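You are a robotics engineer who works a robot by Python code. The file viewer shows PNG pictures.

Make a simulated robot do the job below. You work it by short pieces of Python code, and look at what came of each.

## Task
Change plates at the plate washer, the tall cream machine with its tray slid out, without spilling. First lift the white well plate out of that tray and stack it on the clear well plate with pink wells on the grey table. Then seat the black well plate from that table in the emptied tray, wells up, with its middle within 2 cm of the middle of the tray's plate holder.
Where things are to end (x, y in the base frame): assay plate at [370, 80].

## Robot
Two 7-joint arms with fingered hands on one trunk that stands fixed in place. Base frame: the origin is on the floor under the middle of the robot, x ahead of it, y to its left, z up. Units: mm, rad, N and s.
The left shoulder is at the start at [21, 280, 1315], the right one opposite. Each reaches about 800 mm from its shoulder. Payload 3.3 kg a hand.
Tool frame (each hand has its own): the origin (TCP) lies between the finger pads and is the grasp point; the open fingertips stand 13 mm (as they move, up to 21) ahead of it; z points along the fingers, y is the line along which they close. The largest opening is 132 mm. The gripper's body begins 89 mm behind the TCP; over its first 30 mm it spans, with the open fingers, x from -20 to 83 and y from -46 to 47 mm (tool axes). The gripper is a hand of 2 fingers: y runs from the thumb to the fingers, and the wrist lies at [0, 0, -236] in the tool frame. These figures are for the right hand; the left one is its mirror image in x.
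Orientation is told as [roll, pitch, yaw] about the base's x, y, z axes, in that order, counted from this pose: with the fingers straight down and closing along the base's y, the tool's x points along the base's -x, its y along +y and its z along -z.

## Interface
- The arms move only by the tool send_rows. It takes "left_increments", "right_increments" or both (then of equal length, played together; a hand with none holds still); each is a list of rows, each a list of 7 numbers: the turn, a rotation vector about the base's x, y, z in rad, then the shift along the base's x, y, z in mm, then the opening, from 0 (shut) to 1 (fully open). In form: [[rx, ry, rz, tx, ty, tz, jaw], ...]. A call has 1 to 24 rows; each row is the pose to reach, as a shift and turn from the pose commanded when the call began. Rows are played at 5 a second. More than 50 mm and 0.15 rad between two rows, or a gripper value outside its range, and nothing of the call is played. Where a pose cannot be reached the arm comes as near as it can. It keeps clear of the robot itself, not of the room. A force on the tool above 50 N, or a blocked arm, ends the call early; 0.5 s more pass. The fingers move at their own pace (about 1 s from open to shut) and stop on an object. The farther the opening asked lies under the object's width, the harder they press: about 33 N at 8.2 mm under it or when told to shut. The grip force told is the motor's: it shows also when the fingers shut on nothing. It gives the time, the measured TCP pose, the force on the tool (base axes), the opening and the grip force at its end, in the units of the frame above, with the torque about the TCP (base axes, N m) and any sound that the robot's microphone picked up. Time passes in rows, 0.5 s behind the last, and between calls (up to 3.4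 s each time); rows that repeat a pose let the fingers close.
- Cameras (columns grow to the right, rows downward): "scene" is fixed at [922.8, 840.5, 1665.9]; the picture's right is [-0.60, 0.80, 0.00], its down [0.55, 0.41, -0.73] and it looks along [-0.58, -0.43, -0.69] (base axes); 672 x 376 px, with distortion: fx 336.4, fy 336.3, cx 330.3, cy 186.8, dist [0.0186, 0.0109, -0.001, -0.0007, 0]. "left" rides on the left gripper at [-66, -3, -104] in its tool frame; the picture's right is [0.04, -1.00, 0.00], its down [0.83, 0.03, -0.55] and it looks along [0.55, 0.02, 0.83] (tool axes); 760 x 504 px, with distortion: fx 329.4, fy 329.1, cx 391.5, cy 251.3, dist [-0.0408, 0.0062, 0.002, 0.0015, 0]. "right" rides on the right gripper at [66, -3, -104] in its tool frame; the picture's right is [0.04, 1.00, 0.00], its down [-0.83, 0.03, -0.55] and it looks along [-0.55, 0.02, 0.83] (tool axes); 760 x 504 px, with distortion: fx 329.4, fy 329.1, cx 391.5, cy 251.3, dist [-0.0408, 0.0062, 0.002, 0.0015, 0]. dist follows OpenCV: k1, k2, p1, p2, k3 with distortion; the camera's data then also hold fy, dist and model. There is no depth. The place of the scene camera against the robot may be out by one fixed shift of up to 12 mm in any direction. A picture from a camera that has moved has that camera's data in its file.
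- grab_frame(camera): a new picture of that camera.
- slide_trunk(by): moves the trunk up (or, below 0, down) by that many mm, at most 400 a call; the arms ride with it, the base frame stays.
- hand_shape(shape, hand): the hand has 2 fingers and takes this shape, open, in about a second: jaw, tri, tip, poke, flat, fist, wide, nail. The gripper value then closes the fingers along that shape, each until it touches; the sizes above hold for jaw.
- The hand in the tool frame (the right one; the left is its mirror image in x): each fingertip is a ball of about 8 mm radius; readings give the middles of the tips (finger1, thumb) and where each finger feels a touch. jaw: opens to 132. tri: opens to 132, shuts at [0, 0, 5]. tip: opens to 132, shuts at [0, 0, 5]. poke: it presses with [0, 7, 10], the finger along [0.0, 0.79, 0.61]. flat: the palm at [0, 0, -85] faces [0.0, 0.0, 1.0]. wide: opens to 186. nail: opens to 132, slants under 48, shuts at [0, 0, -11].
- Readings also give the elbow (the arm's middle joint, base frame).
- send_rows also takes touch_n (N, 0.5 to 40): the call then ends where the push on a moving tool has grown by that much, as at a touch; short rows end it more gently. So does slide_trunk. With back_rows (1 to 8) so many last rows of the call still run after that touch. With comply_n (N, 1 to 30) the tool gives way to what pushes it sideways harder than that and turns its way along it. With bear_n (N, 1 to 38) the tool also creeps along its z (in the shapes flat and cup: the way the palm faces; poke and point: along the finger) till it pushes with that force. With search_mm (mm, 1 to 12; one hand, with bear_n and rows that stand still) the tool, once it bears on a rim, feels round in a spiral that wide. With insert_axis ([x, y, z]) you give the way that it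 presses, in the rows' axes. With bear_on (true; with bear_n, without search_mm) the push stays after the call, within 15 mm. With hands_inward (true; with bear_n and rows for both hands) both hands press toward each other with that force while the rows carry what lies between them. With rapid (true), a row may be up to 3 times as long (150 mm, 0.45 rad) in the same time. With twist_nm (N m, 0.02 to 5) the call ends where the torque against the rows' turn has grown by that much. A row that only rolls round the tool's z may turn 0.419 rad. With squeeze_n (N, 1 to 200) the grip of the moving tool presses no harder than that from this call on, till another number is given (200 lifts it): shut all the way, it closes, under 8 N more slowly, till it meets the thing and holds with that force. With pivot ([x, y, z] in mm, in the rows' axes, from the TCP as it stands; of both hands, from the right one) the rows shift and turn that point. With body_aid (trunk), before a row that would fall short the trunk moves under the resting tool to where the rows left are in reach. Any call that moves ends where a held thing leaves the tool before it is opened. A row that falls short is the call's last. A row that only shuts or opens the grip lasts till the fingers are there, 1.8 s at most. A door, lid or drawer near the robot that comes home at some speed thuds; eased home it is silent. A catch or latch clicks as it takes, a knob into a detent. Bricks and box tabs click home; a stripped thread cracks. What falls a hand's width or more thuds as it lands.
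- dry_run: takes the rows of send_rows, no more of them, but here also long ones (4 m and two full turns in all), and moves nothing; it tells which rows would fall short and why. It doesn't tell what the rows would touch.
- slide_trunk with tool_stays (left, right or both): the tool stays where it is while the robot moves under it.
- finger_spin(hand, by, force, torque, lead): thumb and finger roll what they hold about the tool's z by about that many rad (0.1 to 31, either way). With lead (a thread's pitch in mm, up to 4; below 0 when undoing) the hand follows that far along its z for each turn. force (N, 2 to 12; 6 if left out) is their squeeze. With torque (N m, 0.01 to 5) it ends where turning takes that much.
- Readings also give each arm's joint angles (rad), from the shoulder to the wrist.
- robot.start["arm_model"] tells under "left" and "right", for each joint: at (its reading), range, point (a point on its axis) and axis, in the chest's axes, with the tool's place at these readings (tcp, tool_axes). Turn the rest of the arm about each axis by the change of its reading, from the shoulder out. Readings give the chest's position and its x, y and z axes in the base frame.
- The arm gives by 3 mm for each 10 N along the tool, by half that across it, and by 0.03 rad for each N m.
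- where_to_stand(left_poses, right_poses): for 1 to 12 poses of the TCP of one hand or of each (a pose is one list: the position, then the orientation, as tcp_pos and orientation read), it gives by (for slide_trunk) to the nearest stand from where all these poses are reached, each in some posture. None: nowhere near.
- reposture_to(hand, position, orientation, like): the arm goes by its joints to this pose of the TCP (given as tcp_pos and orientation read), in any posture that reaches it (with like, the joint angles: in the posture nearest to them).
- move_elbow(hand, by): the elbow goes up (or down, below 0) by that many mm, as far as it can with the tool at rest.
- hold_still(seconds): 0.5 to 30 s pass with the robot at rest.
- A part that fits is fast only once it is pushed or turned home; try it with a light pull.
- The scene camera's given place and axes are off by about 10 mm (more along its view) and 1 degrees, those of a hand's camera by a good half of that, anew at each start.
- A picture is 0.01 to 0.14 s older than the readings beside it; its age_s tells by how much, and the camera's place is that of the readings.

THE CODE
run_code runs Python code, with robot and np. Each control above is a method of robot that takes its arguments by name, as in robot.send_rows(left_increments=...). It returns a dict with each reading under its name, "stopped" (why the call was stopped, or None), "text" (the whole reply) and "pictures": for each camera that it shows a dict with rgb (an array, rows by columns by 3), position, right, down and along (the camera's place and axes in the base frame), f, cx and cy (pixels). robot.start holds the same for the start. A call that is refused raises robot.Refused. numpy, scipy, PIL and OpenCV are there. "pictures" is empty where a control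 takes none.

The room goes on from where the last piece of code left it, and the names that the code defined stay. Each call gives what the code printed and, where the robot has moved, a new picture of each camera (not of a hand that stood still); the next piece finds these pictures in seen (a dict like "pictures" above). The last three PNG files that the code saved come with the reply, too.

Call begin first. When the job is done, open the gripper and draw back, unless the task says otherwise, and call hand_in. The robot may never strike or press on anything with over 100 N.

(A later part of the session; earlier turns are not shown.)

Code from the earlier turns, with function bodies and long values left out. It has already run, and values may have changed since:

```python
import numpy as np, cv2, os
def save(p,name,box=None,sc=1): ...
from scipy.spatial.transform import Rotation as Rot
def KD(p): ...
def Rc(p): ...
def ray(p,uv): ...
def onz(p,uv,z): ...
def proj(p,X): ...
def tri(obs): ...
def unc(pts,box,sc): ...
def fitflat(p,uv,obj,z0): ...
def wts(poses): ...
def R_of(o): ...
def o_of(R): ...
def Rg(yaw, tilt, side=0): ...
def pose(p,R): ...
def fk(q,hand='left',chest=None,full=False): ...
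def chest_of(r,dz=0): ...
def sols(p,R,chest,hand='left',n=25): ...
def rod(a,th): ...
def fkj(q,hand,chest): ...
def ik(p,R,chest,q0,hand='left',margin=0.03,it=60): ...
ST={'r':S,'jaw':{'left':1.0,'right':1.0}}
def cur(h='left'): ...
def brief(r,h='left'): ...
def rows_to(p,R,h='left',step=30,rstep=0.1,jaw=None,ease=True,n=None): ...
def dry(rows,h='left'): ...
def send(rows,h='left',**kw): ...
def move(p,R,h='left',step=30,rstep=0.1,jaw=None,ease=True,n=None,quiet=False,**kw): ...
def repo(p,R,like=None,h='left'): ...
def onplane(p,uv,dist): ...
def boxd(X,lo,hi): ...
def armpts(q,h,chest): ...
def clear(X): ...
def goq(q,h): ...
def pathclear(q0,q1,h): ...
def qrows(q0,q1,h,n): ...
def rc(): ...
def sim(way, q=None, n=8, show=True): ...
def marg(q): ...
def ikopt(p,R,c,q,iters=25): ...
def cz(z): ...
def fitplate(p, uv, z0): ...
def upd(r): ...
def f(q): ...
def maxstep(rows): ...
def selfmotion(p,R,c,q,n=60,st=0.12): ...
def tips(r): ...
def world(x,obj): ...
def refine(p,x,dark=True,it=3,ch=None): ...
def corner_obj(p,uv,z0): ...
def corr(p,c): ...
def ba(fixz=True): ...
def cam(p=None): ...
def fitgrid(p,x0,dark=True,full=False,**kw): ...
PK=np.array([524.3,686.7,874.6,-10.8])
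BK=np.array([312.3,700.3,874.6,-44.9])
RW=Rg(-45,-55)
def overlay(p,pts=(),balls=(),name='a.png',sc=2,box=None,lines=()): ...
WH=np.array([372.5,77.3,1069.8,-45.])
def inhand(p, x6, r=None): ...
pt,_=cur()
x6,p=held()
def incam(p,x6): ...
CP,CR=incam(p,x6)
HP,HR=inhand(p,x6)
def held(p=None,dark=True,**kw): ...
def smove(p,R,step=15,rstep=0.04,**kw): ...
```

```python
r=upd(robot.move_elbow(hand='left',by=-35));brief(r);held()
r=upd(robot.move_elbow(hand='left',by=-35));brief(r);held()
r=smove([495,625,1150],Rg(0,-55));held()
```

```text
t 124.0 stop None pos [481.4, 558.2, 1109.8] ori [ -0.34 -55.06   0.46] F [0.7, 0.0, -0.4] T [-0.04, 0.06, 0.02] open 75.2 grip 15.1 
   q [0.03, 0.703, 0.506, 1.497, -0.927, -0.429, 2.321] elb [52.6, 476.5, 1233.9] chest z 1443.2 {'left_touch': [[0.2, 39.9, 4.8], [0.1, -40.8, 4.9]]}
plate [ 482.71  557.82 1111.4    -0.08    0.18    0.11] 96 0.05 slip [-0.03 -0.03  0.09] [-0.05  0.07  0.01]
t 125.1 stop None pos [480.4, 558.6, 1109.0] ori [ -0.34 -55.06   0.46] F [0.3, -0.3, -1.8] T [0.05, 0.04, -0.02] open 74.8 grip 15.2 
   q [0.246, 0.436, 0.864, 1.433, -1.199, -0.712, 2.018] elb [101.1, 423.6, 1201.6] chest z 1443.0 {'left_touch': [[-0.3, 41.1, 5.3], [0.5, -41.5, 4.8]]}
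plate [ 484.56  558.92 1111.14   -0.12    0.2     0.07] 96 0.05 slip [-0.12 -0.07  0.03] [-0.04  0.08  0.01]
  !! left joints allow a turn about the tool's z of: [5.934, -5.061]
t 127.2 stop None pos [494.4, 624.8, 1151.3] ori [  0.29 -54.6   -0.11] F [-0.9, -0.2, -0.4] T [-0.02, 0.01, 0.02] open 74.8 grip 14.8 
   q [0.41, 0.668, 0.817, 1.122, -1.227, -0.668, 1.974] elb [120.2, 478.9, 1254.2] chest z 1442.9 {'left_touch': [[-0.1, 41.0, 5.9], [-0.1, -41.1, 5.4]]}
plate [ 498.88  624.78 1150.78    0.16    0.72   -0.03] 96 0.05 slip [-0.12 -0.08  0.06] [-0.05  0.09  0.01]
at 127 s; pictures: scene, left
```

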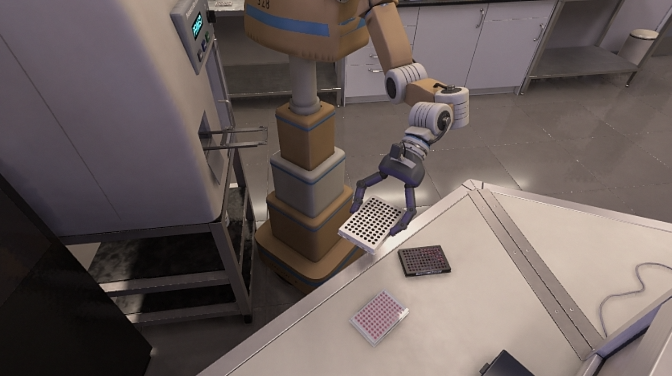

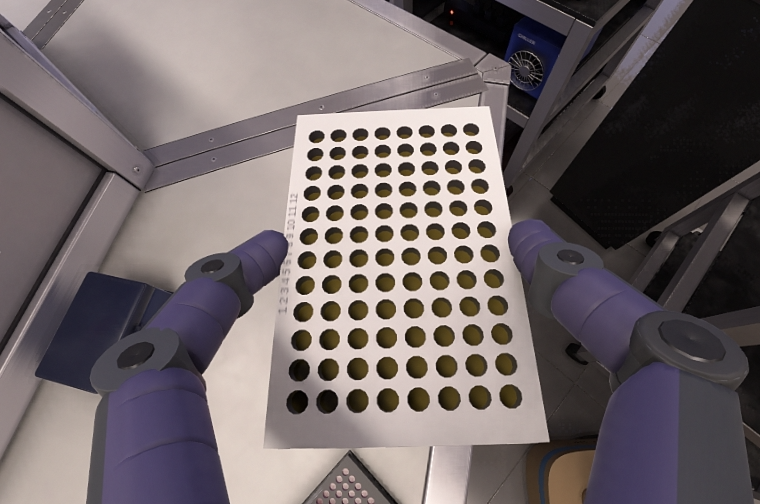

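```python
for dz in (-85,-85):
    r=upd(robot.slide_trunk(by=dz));brief(r);rc();held()
    if r['stopped'] or 'leant' in r['text']:break
c=chest_of(ST['r']);p_,R_=cur()
L=selfmotion(p_,R_,c,np.array(r['left_joint angles']))
for q in L[::3]: print(q,marg(q).min().round(2),fkj(q,'left',c)[2][3].round())
```

```text
t 128.8 stop None pos [495.3, 625.0, 1066.0] ori [  0.29 -54.6   -0.11] F [-0.3, 0.0, 0.1] T [-0.01, -0.01, 0.03] open 74.8 grip 14.9 
   q [0.361, 0.721, 0.726, 1.14, -1.189, -0.576, 2.053] elb [111.8, 485.2, 1176.4] chest z 1359.2 {'left_touch': [[0.2, 41.1, 4.7], [0.5, -40.8, 4.7]]}
right elb [-100. -549. 1339.] wr [-274. -618. 1495.] tcp [-130. -451. 1581.] [99, 332, 467, 319] lowered [99, 332, 464, 290]
plate [ 499.75  626.27 1067.51    0.18    0.58    0.15] 96 0.05 slip [-0.12 -0.08  0.05] [-0.05  0.09  0.01]
t 130.4 stop None pos [495.0, 624.5, 980.4] ori [  0.29 -54.6   -0.17] F [0.4, 0.6, -0.2] T [0.02, -0.01, -0.02] open 74.8 grip 14.8 
   q [0.333, 0.752, 0.675, 1.161, -1.164, -0.52, 2.107] elb [108.3, 492.7, 1090.3] chest z 1272.5 {'left_touch': [[0.2, 41.1, 5.1], [0.1, -40.5, 5.8]]}
right elb [ -98. -549. 1254.] wr [-272. -618. 1409.] tcp [-128. -451. 1494.] [96, 330, 463, 304] lowered [96, 330, 463, 289]
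plate [498.66 623.68 982.58   0.3    0.62   0.11] 96 0.05 slip [-0.12 -0.08  0.05] [-0.04  0.09  0.01]
[ 0.45  1.42 -0.76  1.34 -0.29  0.09  3.  ] 0.0 [  65.  563. 1226.]
[ 0.26  1.37 -0.48  1.33 -0.38  0.07  2.92] 0.08 [  62.  561. 1213.]
[ 0.15  1.29 -0.21  1.31 -0.51  0.03  2.8 ] 0.2 [  59.  557. 1192.]
[ 0.12  1.17  0.02  1.28 -0.68 -0.04  2.65] 0.35 [  60.  547. 1166.]
[ 0.16  1.04  0.22  1.24 -0.85 -0.15  2.48] 0.52 [  68.  533. 1139.]
[ 0.23  0.91  0.41  1.19 -1.   -0.29  2.31] 0.47 [  82.  516. 1115.]
[ 0.31  0.79  0.6   1.15 -1.12 -0.45  2.14] 0.35 [ 100.  498. 1098.]
[ 0.41  0.68  0.79  1.11 -1.21 -0.64  1.98] 0.26 [ 121.  478. 1086.]
[ 0.51  0.59  0.98  1.08 -1.26 -0.84  1.81] 0.2 [ 144.  459. 1081.]
[ 0.62  0.5   1.18  1.07 -1.28 -1.04  1.63] 0.19 [ 168.  441. 1081.]
[ 0.72  0.42  1.35  1.1  -1.23 -1.23  1.42] 0.23 [ 191.  422. 1085.]
[ 0.81  0.34  1.48  1.15 -1.1  -1.37  1.18] 0.36 [ 212.  403. 1092.]
[ 0.88  0.28  1.54  1.22 -0.91 -1.45  0.93] 0.56 [ 228.  387. 1099.]
[ 0.92  0.23  1.55  1.28 -0.66 -1.49  0.68] 0.51 [ 239.  373. 1105.]
[ 0.95  0.2   1.53  1.32 -0.4  -1.52  0.45] 0.49 [ 246.  364. 1110.]
[ 0.97  0.18  1.49  1.34 -0.13 -1.52  0.21] 0.48 [ 252.  359. 1115.]
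[ 0.99  0.18  1.44  1.34  0.14 -1.52 -0.02] 0.48 [ 256.  358. 1121.]
[ 1.02  0.19  1.4   1.32  0.41 -1.52 -0.25] 0.49 [ 259.  362. 1128.]
[ 1.05  0.22  1.38  1.28  0.67 -1.49 -0.48] 0.51 [ 262.  369. 1139.]
[ 1.1   0.26  1.39  1.22  0.91 -1.45 -0.73] 0.55 [ 266.  380. 1153.]
[ 1.18  0.31  1.45  1.15  1.11 -1.36 -0.99] 0.36 [ 269.  393. 1173.]
[ 1.29  0.36  1.58  1.1   1.23 -1.22 -1.23] 0.23 [ 271.  408. 1198.]
[ 1.4   0.42  1.76  1.07  1.28 -1.04 -1.43] 0.19 [ 269.  423. 1224.]
[ 1.52  0.49  1.95  1.08  1.26 -0.84 -1.61] 0.2 [ 263.  438. 1249.]
[ 1.64  0.57  2.15  1.11  1.21 -0.64 -1.78] 0.26 [ 253.  455. 1272.]
[ 1.75  0.66  2.34  1.15  1.12 -0.45 -1.94] 0.23 [ 237.  473. 1291.]
[ 1.85  0.77  2.52  1.19  0.99 -0.28 -2.11] 0.04 [ 217.  492. 1306.]
at 130 s; pictures: scene, right, left
```

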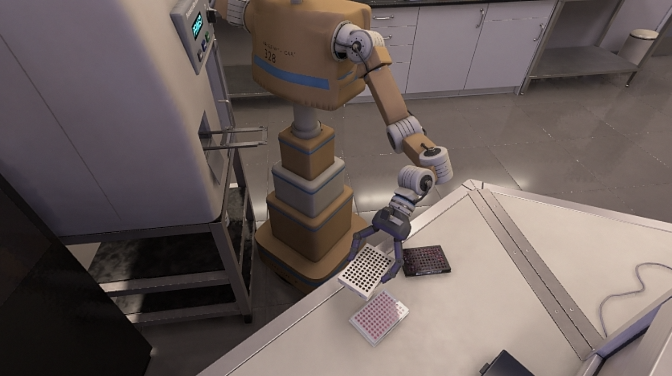

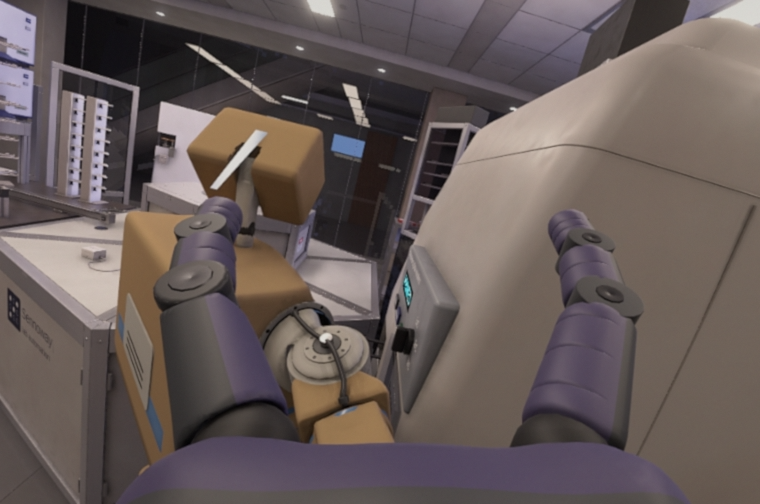

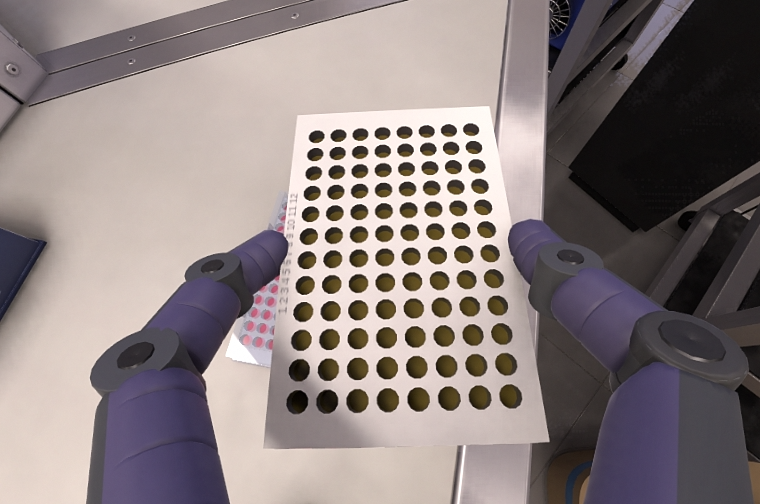

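```python
def chz(z):
    b_=np.interp(z,[1126,1148,1198,1245,1314,1450],[.05,.041,.0254,.016,.008,.003]);x=np.interp(z,[1126,1148,1198,1245],[11.3,10,5.7,5])
    return np.array([x,0.5,z]),Rot.from_euler('y',b_).as_matrix()
def lowest(p,R,c,q):
    L=np.array(selfmotion(p,R,c,q,n=25));z=[fkj(x,'left',c)[2][3][2] for x in L];return L[np.argmin(z)],min(z)
q=np.array(r['left_joint angles']);prev=(np.array([495,625,980.]),0,1272)
for p_,y,z in [([495,625,980],0,1272),([502,645,965],-3,1250),([502,645,940],-3,1225),([510,665,940],-6,1200),([515,675,935],-8,1175),([521,687,925],-10.8,1150),([521,687,887],-10.8,1150)]:
    p_=np.array(p_,float)
    for s in np.linspace(.2,1,5):
        q,e=ik(prev[0]*(1-s)+p_*s,Rg(prev[1]*(1-s)+y*s,-55),chz(prev[2]*(1-s)+z*s),q)
    print(p_,y,z,'arrive',q,round(e,1),end=' ')
    q,zz=lowest(p_,Rg(y,-55),chz(z),q);print('lowest',q,round(zz));prev=(p_,y,z)
```

```text
[495. 625. 980.] 0 1272 arrive [ 0.34  0.76  0.67  1.13 -1.15 -0.5   2.09] 0.1 lowest [ 0.54  0.56  1.06  1.07 -1.28 -0.9   1.76] 1079
[502. 645. 965.] -3 1250 arrive [ 0.62  0.68  1.01  0.83 -1.23 -0.85  1.62] 0.0 lowest [ 0.76  0.55  1.32  0.88 -1.16 -1.19  1.31] 1084
[502. 645. 940.] -3 1225 arrive [ 0.76  0.55  1.32  0.88 -1.16 -1.19  1.31] 0.0 lowest [ 0.76  0.55  1.32  0.88 -1.16 -1.19  1.31] 1059
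[510. 665. 940.] -6 1200 arrive [ 0.86  0.69  1.25  0.65 -1.06 -1.18  1.19] 0.0 lowest [ 0.93  0.57  1.41  0.8  -0.86 -1.38  0.91] 1064
[515. 675. 935.] -8 1175 arrive [ 1.    0.66  1.36  0.67 -0.8  -1.38  0.86] 0.2 lowest [ 1.02  0.61  1.4   0.75 -0.66 -1.45  0.71] 1059
[521. 687. 925.] -10.8 1150 arrive [ 1.1   0.74  1.31  0.51 -0.55 -1.39  0.61] 0.0 lowest [ 1.12  0.69  1.34  0.6  -0.4  -1.45  0.47] 1060
[521. 687. 887.] -10.8 1150 arrive [ 1.06  0.74  1.37  0.45 -0.36 -1.32  0.38] 0.0 lowest [ 1.07  0.71  1.38  0.49 -0.28 -1.35  0.31] 1053
at 130 s; pictures: none, as the robot has not moved
```

```python
def elb(by):
    try:
        r=upd(robot.move_elbow(hand='left',by=by));brief(r);return r
    except robot.Refused as e: print('elbow refused',e)
def trunk(by,**kw):
    r=upd(robot.slide_trunk(by=by,**kw));brief(r)
    if r['stopped'] or 'leant' in r['text']: raise RuntimeError('trunk stop')
    return r
elb(-15)
r=smove([502,645,985],Rg(-3,-55),step=8);elb(-15);held()
trunk(-40);elb(-10);held()
```

```text
t 131.2 stop None pos [495.9, 625.5, 980.1] ori [  0.34 -54.72  -0.11] F [0.1, 0.4, -0.8] T [-0.02, 0.04, 0.01] open 74.8 grip 15.2 
   q [0.457, 0.628, 0.904, 1.112, -1.264, -0.747, 1.909] elb [135.0, 470.7, 1082.6] chest z 1272.1 {'left_touch': [[0.1, 41.9, 4.7], [-0.9, -41.3, 5.0]]}
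  !! left joints allow a turn about the tool's z of: [5.934, -5.061]
t 132.5 stop None pos [501.2, 644.0, 984.1] ori [ -0.29 -54.89  -2.92] F [-0.5, 0.9, -0.1] T [0.03, -0.02, 0.03] open 74.8 grip 14.7 
   q [0.55, 0.749, 0.843, 0.852, -1.239, -0.672, 1.775] elb [138.2, 492.3, 1114.7] chest z 1272.1 {'left_touch': [[-0.6, 41.4, 4.8], [-0.6, -41.0, 4.6]]}
t 133.1 stop None pos [501.1, 643.6, 984.2] ori [ -0.17 -54.89  -2.92] F [0.1, -0.1, 0.5] T [0.02, -0.01, -0.01] open 74.8 grip 14.8 
   q [0.571, 0.726, 0.901, 0.852, -1.251, -0.735, 1.737] elb [144.7, 489.7, 1110.3] chest z 1271.9 {'left_touch': [[0.1, 41.7, 5.3], [0.3, -40.7, 4.6]]}
plate [505.29 644.99 985.91  -0.12   0.29  -3.22] 96 0.05 slip [-0.18 -0.11  0.02] [-0.06  0.1   0.02]
t 134.2 stop None pos [502.0, 644.5, 946.2] ori [ -0.11 -54.89  -3.04] F [-0.3, 0.6, -0.3] T [0.02, -0.01, 0.0] open 74.8 grip 14.7 
   q [0.513, 0.789, 0.744, 0.871, -1.222, -0.567, 1.855] elb [135.2, 500.4, 1074.8] chest z 1234.6 {'left_touch': [[0.3, 40.8, 4.5], [0.2, -40.8, 5.4]]}
t 134.9 stop None pos [502.0, 644.4, 945.8] ori [ -0.17 -55.    -2.98] F [-0.4, -0.3, -1.6] T [0.0, -0.01, -0.01] open 74.7 grip 14.7 
   q [0.55, 0.749, 0.845, 0.86, -1.244, -0.67, 1.784] elb [138.7, 492.6, 1072.5] chest z 1233.7 {'left_touch': [[0.2, 41.0, 5.4], [0.2, -40.4, 5.3]]}
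plate [505.26 645.15 947.41  -0.1    0.32  -3.22] 96 0.05 slip [-0.2  -0.12  0.  ] [-0.08  0.09  0.02]
at 135 s; pictures: scene, right, left
```

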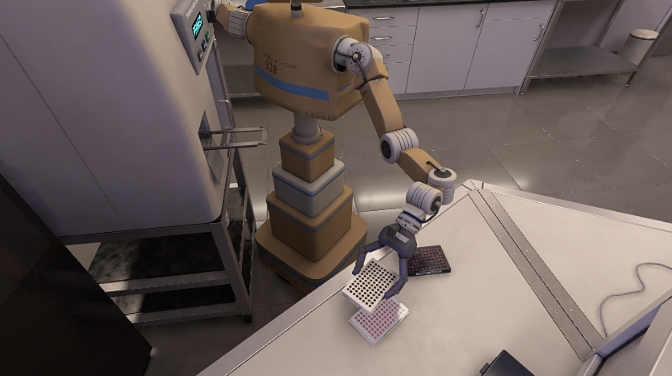

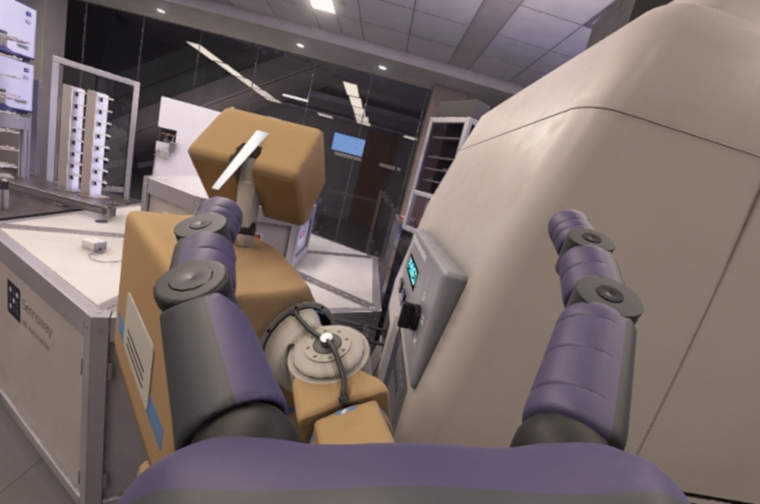

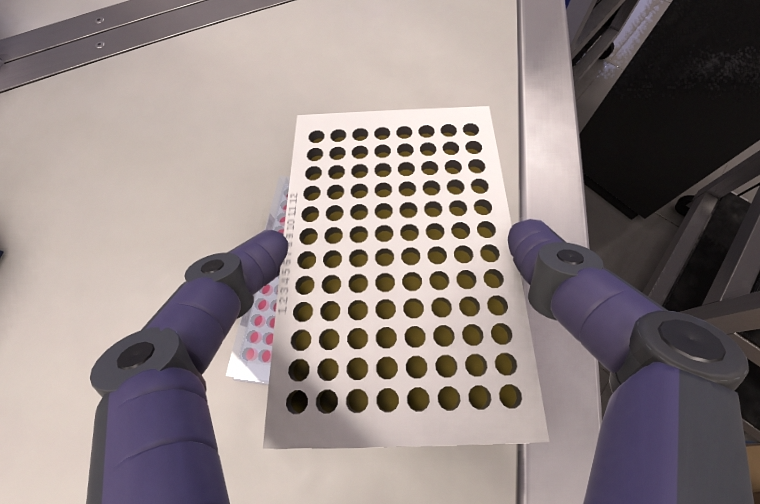

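```python
trunk(-25,tool_stays='left')
r=smove([509,662,942],Rg(-6,-55),step=6);elb(-30);held()
trunk(-25,tool_stays='left');elb(-30);held()
```

```text
t 136.0 stop None pos [502.2, 644.6, 945.8] ori [ -0.11 -54.89  -3.09] F [-0.7, -0.5, -0.8] T [0.03, 0.0, 0.0] open 74.7 grip 14.7 
   q [0.6, 0.757, 0.871, 0.901, -1.319, -0.738, 1.848] elb [145.7, 496.6, 1054.1] chest z 1208.4 {'left_touch': [[0.0, 41.1, 5.2], [-0.7, -41.2, 5.1]]}
  !! left joints allow a turn about the tool's z of: [5.76, -4.887]
t 137.3 stop None pos [508.4, 661.5, 939.5] ori [ -0.23 -55.12  -5.84] F [0.2, -0.2, -0.7] T [0.02, 0.01, 0.0] open 74.7 grip 15.4 
   q [0.726, 0.867, 0.777, 0.572, -1.227, -0.665, 1.621] elb [151.0, 515.5, 1087.3] chest z 1208.4 {'left_touch': [[-0.2, 40.9, 5.3], [0.0, -41.2, 4.7]]}
t 138.3 stop None pos [508.4, 661.6, 939.8] ori [ -0.11 -55.23  -5.79] F [0.9, 0.1, -0.5] T [0.0, 0.0, -0.01] open 74.7 grip 15.2 
   q [0.794, 0.731, 1.155, 0.641, -1.178, -1.047, 1.367] elb [173.8, 492.5, 1073.0] chest z 1207.8 {'left_touch': [[-0.2, 41.1, 4.7], [-0.5, -40.9, 5.3]]}
plate [511.89 661.85 941.89  -0.08   0.09  -5.99] 96 0.05 slip [-0.25 -0.2  -0.04] [-0.08  0.09  0.02]
t 139.4 stop None pos [507.9, 662.1, 941.6] ori [ -0.11 -54.95  -5.67] F [0.4, 0.4, 0.0] T [0.0, 0.0, 0.01] open 74.7 grip 15.0 
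   q [0.852, 0.735, 1.166, 0.686, -1.255, -1.126, 1.452] elb [177.1, 495.4, 1056.6] chest z 1185.0 {'left_touch': [[0.0, 41.5, 5.9], [0.0, -40.5, 5.0]]}
  !! left hand out of reach, approached as far as the arm can: row 1
t 140.2 stop None pos [507.7, 662.0, 941.2] ori [ -0.06 -55.18  -5.73] F [-0.1, 0.3, -0.6] T [-0.03, -0.01, -0.01] open 74.6 grip 14.8 
   q [0.929, 0.628, 1.375, 0.784, -1.138, -1.361, 1.216] elb [200.7, 476.6, 1051.3] chest z 1184.8 {'left_touch': [[0.0, 40.8, 4.9], [0.1, -39.5, 4.6]]}
plate [512.13 661.35 941.87  -0.11   0.12  -6.05] 96 0.06 slip [-0.29 -0.24 -0.05] [-0.18  0.09  0.02]
at 140 s; pictures: scene, right, left
```

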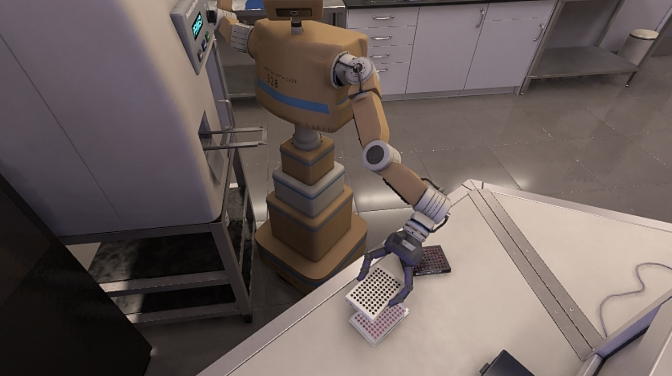

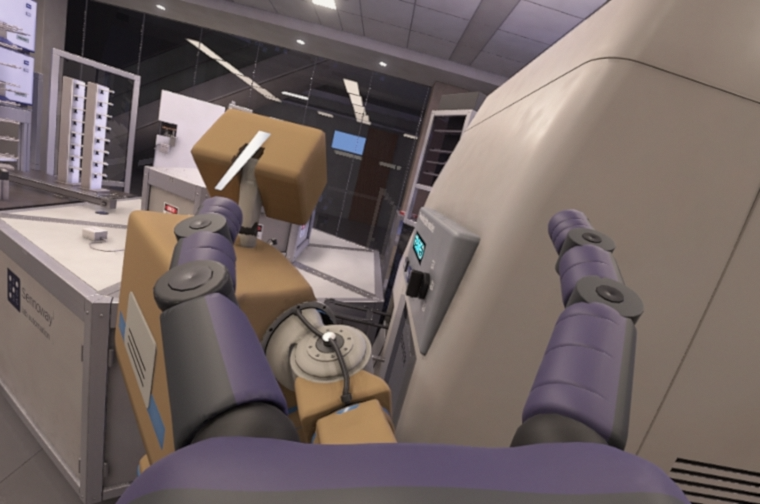

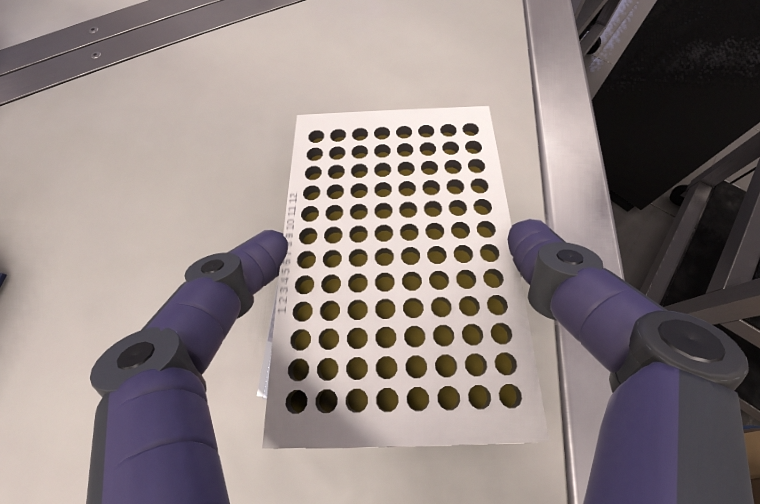

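```python
trunk(-25,tool_stays='left')
r=smove([515,675,930],Rg(-8.5,-55),step=6);elb(-30);x6,p=held()
trunk(-12,tool_stays='left');x6,p=held()
def target_for(x6,goal):
    # TCP pose that takes the held plate (pose x6) to goal (x,y,z,yaw), level
    pt,Rt=cur();Rp=Rot.from_euler('xyz',x6[3:],degrees=True).as_matrix();Rgl=Rot.from_euler('z',goal[3],degrees=True).as_matrix()
    dR=Rgl@Rp.T;return np.array(goal[:3])+dR@(pt-x6[:3]),dR@Rt
tp,tR=target_for(x6,PK+[0,0,14.4+20,0]);print(tp,np.degrees(o_of(tR)))
r=smove(tp,tR,step=5);x6,p=held()
save(robot.grab_frame(camera='scene')['pictures']['scene'],'b.png',(330,240,450,360),8)
```

```text
t 141.3 stop None pos [507.7, 662.5, 941.1] ori [ -0.11 -54.89  -5.9 ] F [0.6, 0.3, -0.1] T [-0.01, 0.0, -0.03] open 74.6 grip 14.7 
   q [0.997, 0.634, 1.382, 0.812, -1.196, -1.44, 1.276] elb [209.3, 477.1, 1038.7] chest z 1160.1 {'left_touch': [[0.3, 41.2, 5.3], [0.5, -40.1, 5.3]]}
  !! left joints allow a turn about the tool's z of: [4.538, -4.189]
t 143.2 stop None pos [515.3, 673.4, 930.2] ori [ -0.17 -55.    -7.96] F [-0.9, 0.5, -0.4] T [-0.01, 0.03, 0.0] open 74.6 grip 14.6 
   q [0.984, 0.724, 1.302, 0.618, -1.016, -1.325, 1.101] elb [191.9, 495.3, 1050.9] chest z 1160.0 {'left_touch': [[-0.2, 40.5, 4.9], [-0.1, -41.1, 5.3]]}
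  !! left hand out of reach, approached as far as the arm can: row 1
t 143.7 stop None pos [515.4, 673.1, 930.1] ori [ -0.17 -55.    -8.08] F [0.4, 0.3, -1.2] T [0.05, -0.01, 0.02] open 74.6 grip 15.3 
   q [0.986, 0.724, 1.302, 0.616, -1.016, -1.325, 1.101] elb [190.5, 493.7, 1049.8] chest z 1160.0 {'left_touch': [[-0.3, 41.2, 5.1], [0.4, -39.2, 5.4]]}
plate [519.96 674.33 931.93   0.01   0.1   -8.28] 96 0.05 slip [-0.29 -0.26 -0.07] [-0.08  0.09  0.03]
t 144.6 stop None pos [515.5, 673.1, 930.5] ori [ -0.17 -55.    -8.08] F [0.0, 0.0, -0.4] T [-0.01, 0.02, -0.01] open 74.6 grip 15.1 
   q [1.021, 0.73, 1.299, 0.634, -1.054, -1.361, 1.147] elb [197.5, 494.5, 1042.7] chest z 1146.3 {'left_touch': [[-0.1, 40.7, 4.3], [-0.3, -40.1, 5.4]]}
plate [520.06 674.37 932.23   0.03   0.1   -8.27] 96 0.05 slip [-0.29 -0.26 -0.07] [-0.07  0.09  0.03]
[519.69 685.63 907.26] [ -0.22 -55.1  -10.57]
  !! left joints allow a turn about the tool's z of: [3.84, -3.665]
t 146.8 stop None pos [520.4, 687.1, 907.5] ori [ -0.11 -55.23 -10.94] F [0.1, 0.2, 0.2] T [-0.03, 0.02, 0.01] open 74.6 grip 14.9 
   q [1.047, 0.845, 1.246, 0.337, -0.754, -1.237, 0.801] elb [178.6, 516.8, 1062.4] chest z 1146.3 {'left_touch': [[-0.6, 40.6, 4.9], [0.3, -40.1, 4.8]]}
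plate [523.06 685.97 908.63  -0.    -0.1  -11.07] 96 0.05 slip [-0.29 -0.28 -0.08] [-0.08  0.09  0.03]
at 147 s; pictures: scene, right, left, b.png
```

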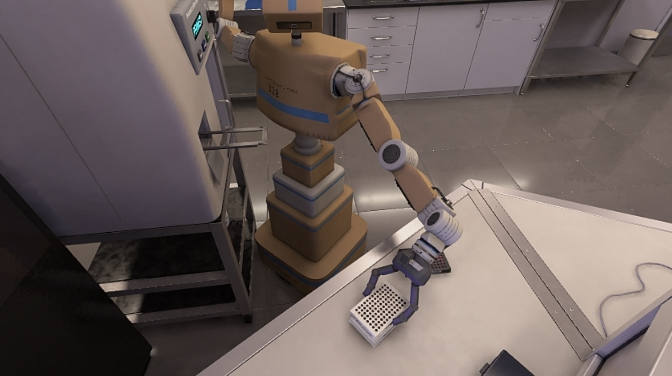

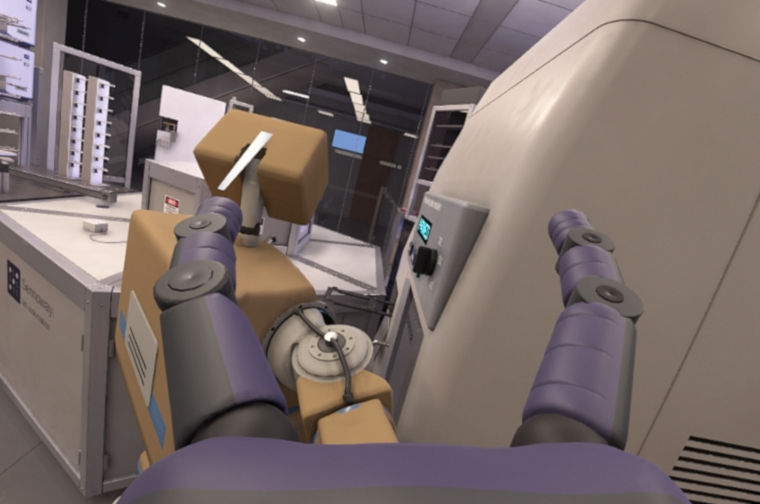

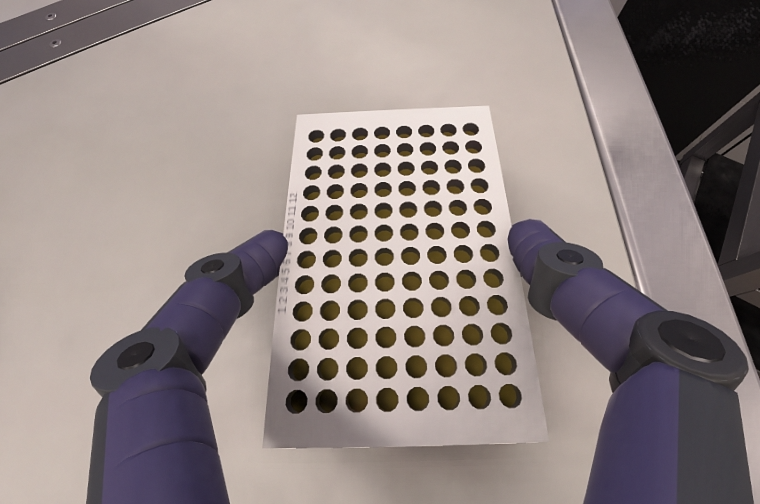

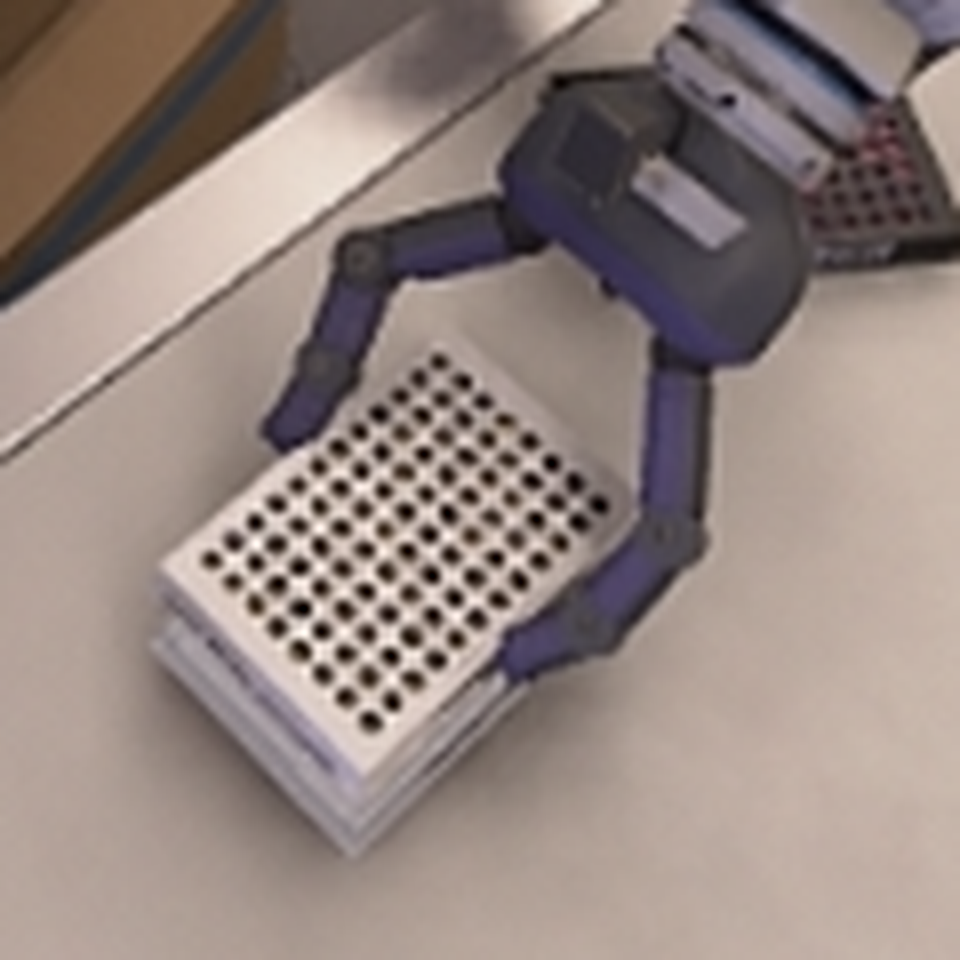

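```python
def rel(dp,drv=(0,0,0),n=6,jaw=None,**kw):
    s=(1-np.cos(np.pi*np.arange(1,n+1)/n))/2;j=ST['jaw']['left'] if jaw is None else jaw
    r=send([[*map(float,np.radians(drv)*a),*map(float,np.array(dp)*a),j] for a in s],**kw);brief(r);return r
r=rel([0.5,0.1,-8],(0,0,0.15));x6,p=held()
r=rel([0,0,-6]);x6,p=held()
print('goal',PK)
```

```text
!! left joints allow a turn about the tool's z of: [3.665, -3.665]
t 148.1 stop None pos [520.5, 686.6, 897.6] ori [ -0.11 -55.23 -10.94] F [-0.2, -0.4, -1.1] T [-0.01, 0.02, -0.01] open 74.6 grip 14.7 
   q [1.035, 0.845, 1.253, 0.312, -0.719, -1.216, 0.756] elb [179.9, 515.6, 1061.2] chest z 1146.3 {'left_touch': [[-0.1, 41.0, 4.6], [0.1, -40.3, 5.3]]}
plate [523.95 685.51 899.58  -0.01  -0.05 -11.15] 96 0.05 slip [-0.29 -0.28 -0.07] [-0.08  0.09  0.03]
  !! left joints allow a turn about the tool's z of: [3.665, -3.665]
t 149.5 stop None pos [519.7, 684.7, 893.4] ori [ -0.23 -55.23 -10.83] F [-0.5, -0.7, -0.3] T [-0.02, -0.01, -0.01] open 74.6 grip 15.1 
   q [1.028, 0.845, 1.26, 0.302, -0.705, -1.208, 0.737] elb [176.9, 515.0, 1057.0] chest z 1146.3 {'left_touch': [[-0.9, 41.5, 5.3], [-0.7, -40.5, 4.7]]}
plate [523.19 685.   895.19   0.06  -0.06 -11.08] 96 0.05 slip [-0.29 -0.28 -0.07] [-0.08  0.09  0.03]
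goal [524.3 686.7 874.6 -10.8]
at 149 s; pictures: scene, left
```

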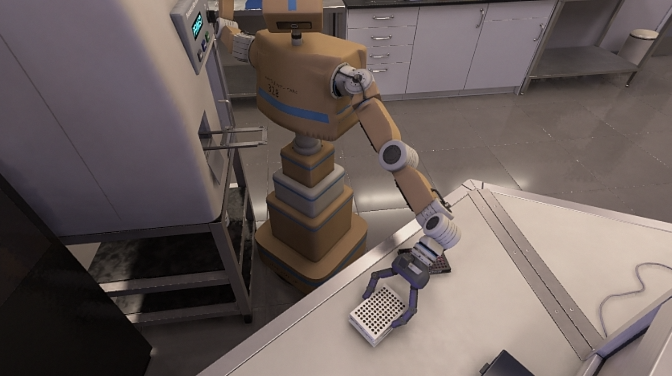

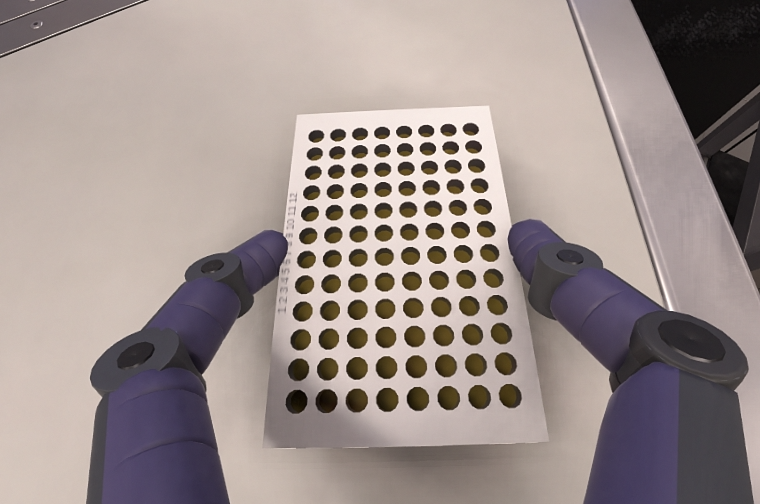

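```python
r=rel([0.5,0.9,-1.5],(0,0,0.25),n=4);x6,p=held()
j=ST['jaw']['left']
r=send([[0,0,0,0,0,-0.6*i,j] for i in range(1,19)],touch_n=2.5);brief(r);x6,p=held()
r=upd(robot.hold_still(seconds=0.6));print(r['left_mean force'],r['left_torque'])
```

```text
!! left joints allow a turn about the tool's z of: [3.665, -3.665]
t 150.3 stop None pos [520.8, 686.7, 892.6] ori [ -0.23 -55.18 -10.37] F [-0.5, -0.4, -1.3] T [0.0, -0.01, -0.02] open 74.6 grip 15.3 
   q [1.026, 0.843, 1.255, 0.3, -0.693, -1.197, 0.733] elb [176.9, 515.0, 1057.0] chest z 1146.3 {'left_touch': [[-0.3, 41.5, 5.5], [-0.4, -39.4, 5.7]]}
plate [524.8  687.98 894.13  -0.11   0.01 -10.53] 96 0.05 slip [-0.29 -0.28 -0.07] [-0.09  0.1   0.03]
  !! left joints allow a turn about the tool's z of: [3.665, -3.665]
  !! stopped in row 9 (left hand): the force on the tool changed by as much as was asked; the commanded pose now lies on the row's line, as far along as the tool got
t 152.7 stop stopped in row 9 (left hand): the force on the tool changed by as much as was asked; the commanded pose now lies on the row's line, as far along as the tool got pos [520.2, 687.2, 889.4] ori [ -0.23 -55.18 -10.37] F [-0.4, 0.8, -0.6] T [-0.01, 0.0, 0.01] open 74.6 grip 14.9 
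   q [1.023, 0.845, 1.26, 0.288, -0.675, -1.189, 0.71] elb [176.9, 517.6, 1057.4] chest z 1146.3 {'left_touch': [[-0.1, 41.8, 5.0], [0.6, -39.8, 5.0]]}
plate [523.68 686.42 889.75  -0.06   0.15 -10.54] 96 0.05 slip [-0.34 -0.29 -0.15] [-0.17  0.1   0.04]
[-0.17, 0.06, 0.01] [0.0, 0.0, -0.01]
at 153 s; pictures: scene, left
```

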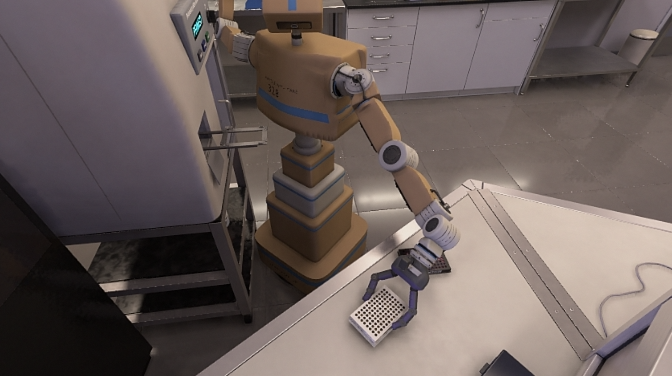

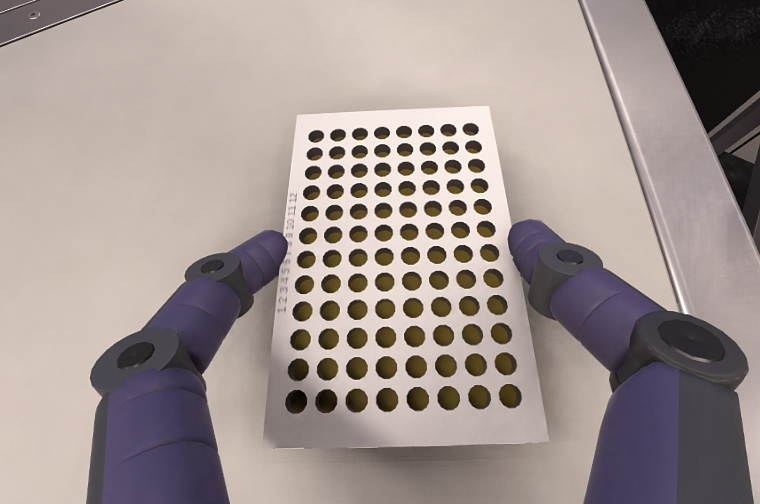

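```python
r=send([[0,0,0,0,0,-0.3,j],[0,0,0,0,0,-0.6,j]]+[[0,0,0,0,0,-0.6,j]]*4);brief(r);print(r['left_mean force']);x6,p=held()
```

```text
!! left joints allow a turn about the tool's z of: [3.665, -3.665]
t 154.7 stop None pos [520.1, 687.6, 889.2] ori [ -0.11 -55.29 -10.43] F [0.4, -0.7, 0.7] T [-0.01, -0.05, 0.01] open 74.6 grip 15.3 
   q [1.026, 0.848, 1.262, 0.279, -0.658, -1.187, 0.691] elb [173.0, 515.6, 1059.2] chest z 1146.3 {'left_touch': [[0.0, 40.5, 5.0], [-0.4, -41.0, 4.7]]}
[-0.16, -0.06, 1.07]
plate [523.58 686.78 889.72  -0.06   0.14 -10.56] 96 0.05 slip [-0.29 -0.36 -0.26] [-0.2   0.11  0.02]
at 155 s; pictures: scene
```

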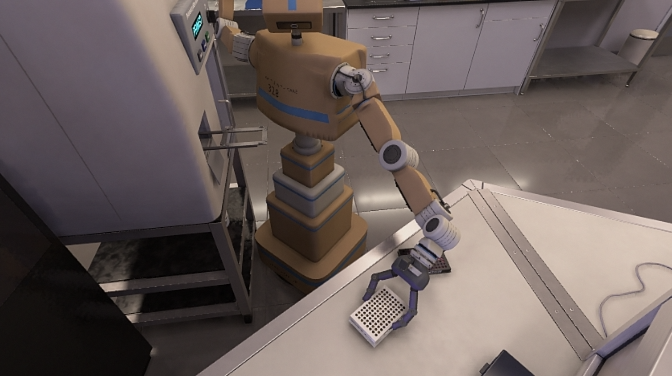

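```python
r=send([[0,0,0,0,0,0,j] for j in (0.54,0.57,0.60,0.63,0.66,0.70,0.75,0.80,0.84,0.84)]);brief(r)
p=cam();WS=np.array([524,686.7,889.5,-10.6]);print(fitgrid(p,WS,full=True))
r=rel([-2,-2,45],n=10)
p=cam();print(fitgrid(p,WS,full=True))
save(robot.grab_frame(camera='scene')['pictures']['scene'],'b.png',(330,240,450,360),8)
```

```text
!! left joints allow a turn about the tool's z of: [3.665, -3.665]
t 158.3 stop None pos [521.0, 686.9, 887.0] ori [ -0.23 -55.18 -10.37] F [0.2, 1.0, 0.1] T [0.01, 0.04, 0.03] open 109.7 grip 0.1 
   q [1.023, 0.846, 1.26, 0.284, -0.67, -1.187, 0.705] elb [176.8, 513.3, 1058.3] chest z 1146.3 {}
(array([523.32, 686.01, 888.56,  -0.09,   0.15, -10.63]), 95, np.float64(0.0512059478210028))
  !! left joints allow a turn about the tool's z of: [4.014, -3.84]
t 160.6 stop None pos [518.1, 684.1, 933.6] ori [ -0.11 -55.18 -10.37] F [-0.3, 0.9, 0.5] T [0.0, 0.01, 0.0] open 109.7 grip 0.1 
   q [1.073, 0.831, 1.229, 0.422, -0.874, -1.297, 0.955] elb [185.0, 516.3, 1063.4] chest z 1146.3 {}
(array([524.68, 687.85, 889.38,  -0.07,   0.06, -10.53]), 96, np.float64(0.06543711014943264))
at 161 s; pictures: scene, left, b.png
```

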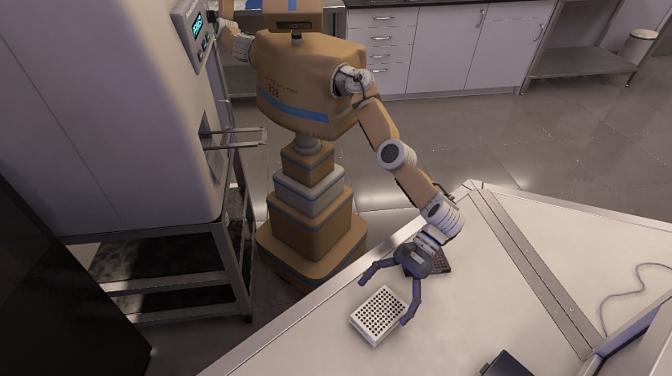

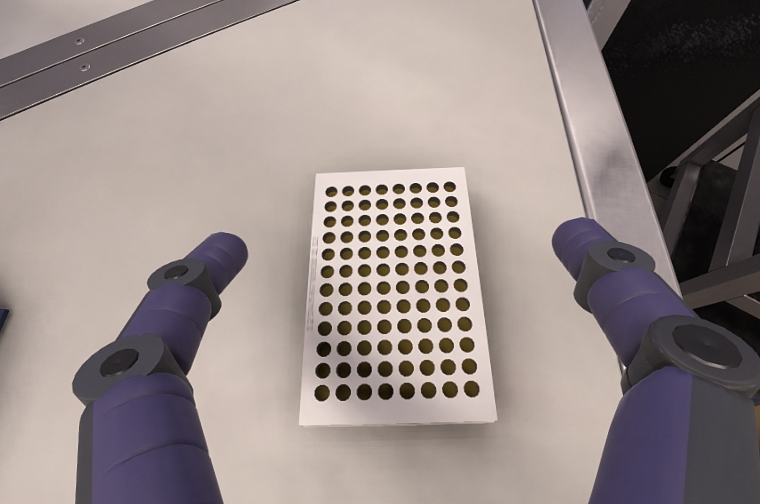

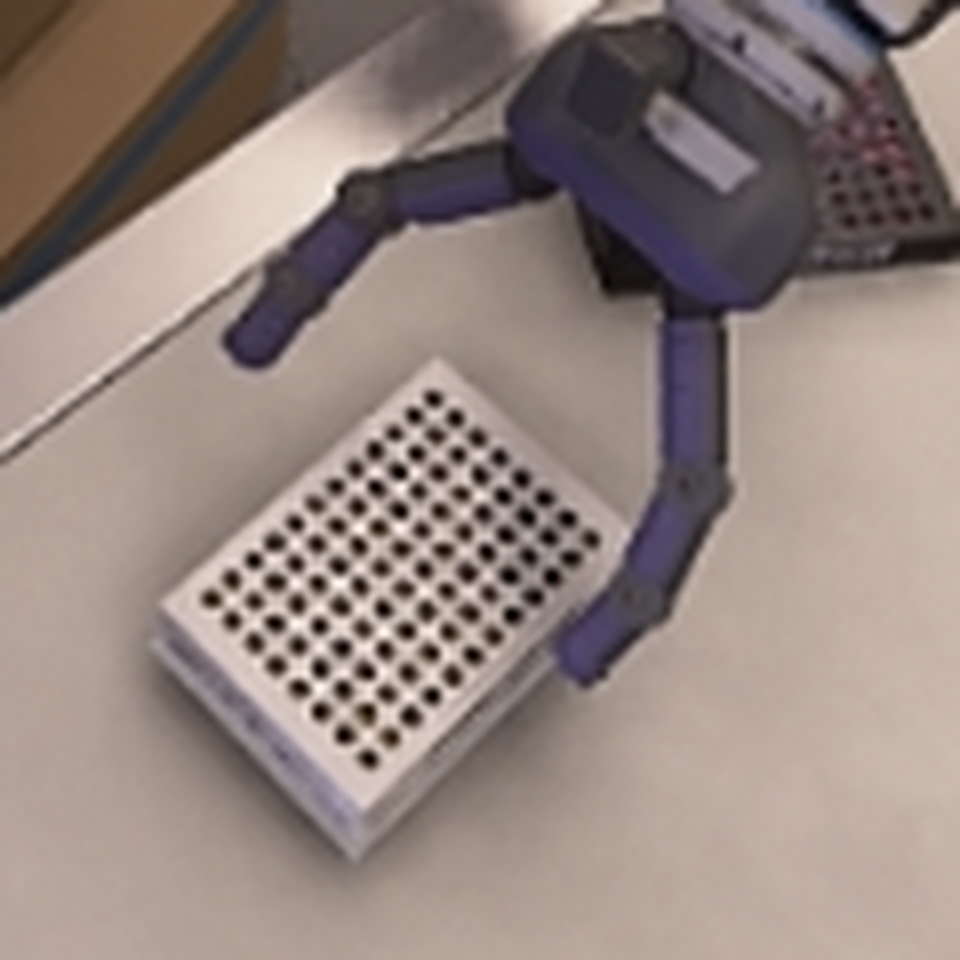

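```python
for nm,Rf in (('under',lambda t:Rg(135,t)),('over',lambda t:Rg(-45,-t))):
  for t in (0,15,28):
    R=Rf(t);print(nm,t)
    for lab,p_,z in (('black',BK[:3]+[0,0,-2],1170),('tray',WH[:3]+[0,0,-2],1440),('tray',WH[:3]+[0,0,-2],1300)):
        s=sols(p_,R,chz(z),n=24)
        fam={}
        for m,q,e in s:
            k=(q[1]>1.57,q[5]>0.17,round(q[6]/2))
            fam.setdefault(k,(m,q,e))
        for m,q,e in list(fam.values())[:3]: print('   ',lab,z,round(m,2),q,e.round())
```

```text
under 0
    black 1170 0.18 [1.77 0.94 2.25 0.42 1.28 0.78 0.91] [ 179.  526. 1180.]
    black 1170 0.18 [ 1.11  0.83  0.12  0.41  1.29 -1.82  1.84] [ 210.  495. 1105.]
    black 1170 0.17 [-0.98  2.14 -0.    0.9  -0.74  0.85 -0.74] [ 171.  524. 1230.]
    tray 1440 0.39 [ 1.69 -0.01 -2.07  1.5  -1.08  0.15  0.74] [ 312.  249. 1462.]
    tray 1300 0.03 [ 1.89  0.06 -1.73  1.56 -1.44  0.32  0.71] [ 300.  269. 1388.]
    tray 1300 0.03 [ 2.4  -0.2  -2.54  1.73 -0.34  0.65  1.16] [ 230.  203. 1492.]
under 15
    black 1170 0.25 [-0.91  2.05 -0.42  0.87  0.2   1.06 -0.17] [ 139.  542. 1224.]
    black 1170 0.11 [ 1.31  0.94  0.46  0.15  1.06 -1.62  1.88] [ 187.  520. 1148.]
    black 1170 0.08 [ 1.07  1.13  0.75  0.12 -1.05 -1.59 -2.53] [ 127.  550. 1136.]
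    tray 1440 0.24 [ 1.42  0.28 -1.7   1.79 -1.23 -0.34  0.67] [ 305.  330. 1395.]
    tray 1440 0.09 [ 0.23 -0.17 -0.45  1.88  0.1  -1.92 -1.98] [ 111.  217. 1170.]
    tray 1300 0.53 [ 2.12  0.22 -2.02  1.98 -0.91  0.15  0.99] [ 275.  316. 1442.]
    tray 1300 0.16 [ 2.39  0.03 -2.41  2.01 -0.43  0.22  1.12] [ 238.  267. 1498.]
under 28
    black 1170 0.16 [ 1.01  0.96  0.83  0.41  0.57 -1.85  2.23] [ 159.  529. 1103.]
    black 1170 0.05 [ 1.47  1.14 -2.52  0.18 -0.65  1.49 -0.99] [ 156.  536. 1131.]
    black 1170 0.03 [-1.12  1.86  0.05  0.65 -0.    1.27 -0.42] [ 112.  557. 1179.]
    tray 1440 0.36 [ 1.68  0.31 -2.21  2.03 -0.61 -0.51  0.73] [ 306.  344. 1456.]
    tray 1440 0.28 [ 0.13 -0.08 -0.58  2.02  0.73 -1.73 -2.46] [  83.  241. 1158.]
    tray 1300 0.31 [ 2.03  0.39 -1.96  2.2  -0.89 -0.19  1.  ] [ 277.  364. 1415.]
    tray 1300 0.3 [ 2.24  0.27 -2.25  2.21 -0.58 -0.16  1.05] [ 257.  333. 1465.]
over 0
    black 1170 0.22 [-0.94  2.17 -0.15  0.96 -0.56  0.88  2.54] [ 172.  521. 1239.]
    black 1170 0.16 [ 1.16  0.82  0.14  0.35  1.3  -1.76 -1.32] [ 213.  494. 1113.]
    black 1170 0.16 [ 1.73  0.97  2.32  0.34  1.3   0.82 -2.18] [ 172.  531. 1172.]
    tray 1440 0.07 [ 1.93 -0.2  -2.49  1.59 -0.57  0.34 -2.14] [ 293.  204. 1519.]
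    tray 1440 0.04 [ 1.46  0.05 -1.69  1.4  -1.43 -0.09 -2.58] [ 311.  265. 1405.]
    tray 1300 0.4 [ 2.14 -0.   -2.1   1.66 -1.    0.52 -2.27] [ 275.  253. 1445.]
over 15
    black 1170 0.16 [-0.99  1.99  0.04  0.77 -0.59  1.05  2.35] [ 141.  544. 1210.]
    black 1170 0.11 [ 1.31  0.94  0.46  0.15  1.05 -1.62 -1.26] [ 187.  520. 1148.]
    black 1170 0.05 [-1.05  2.05 -0.51  0.75  0.65  1.05 -2.95] [ 142.  543. 1207.]
    tray 1440 0.23 [ 1.85  0.06 -2.34  1.86 -0.63 -0.13 -2.21] [ 307.  276. 1504.]
    tray 1440 0.09 [ 0.2  -0.25 -0.32  1.88 -0.16 -1.92  1.28] [ 103.  199. 1172.]
    tray 1440 0.03 [ 0.42  0.02 -0.83  1.84  0.89 -1.98  0.81] [ 158.  264. 1183.]
    tray 1300 0.13 [ 1.83  0.29 -1.62  1.94 -1.33  0.03 -2.25] [ 300.  333. 1371.]
over 28
    black 1170 0.12 [ 0.95  1.12  1.13  0.15 -0.64 -1.7   0.15] [ 113.  552. 1119.]
    black 1170 0.03 [-1.12  1.86  0.05  0.65 -0.    1.27  2.72] [ 112.  557. 1179.]
    black 1170 0.03 [ 1.22  1.26 -2.41  0.19  0.67  1.48 -2.97] [ 115.  550. 1113.]
    tray 1440 0.37 [ 1.24  0.47 -1.59  1.99 -1.09 -0.63 -2.62] [ 279.  384. 1352.]
    tray 1440 0.29 [ 0.1  -0.11 -0.52  2.03  0.58 -1.72  0.74] [  74.  233. 1157.]
    tray 1300 0.03 [ 1.59  0.43 -1.38  2.17 -1.44 -0.28 -2.21] [ 297.  374. 1311.]
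at 161 s; pictures: none, as the robot has not moved
```

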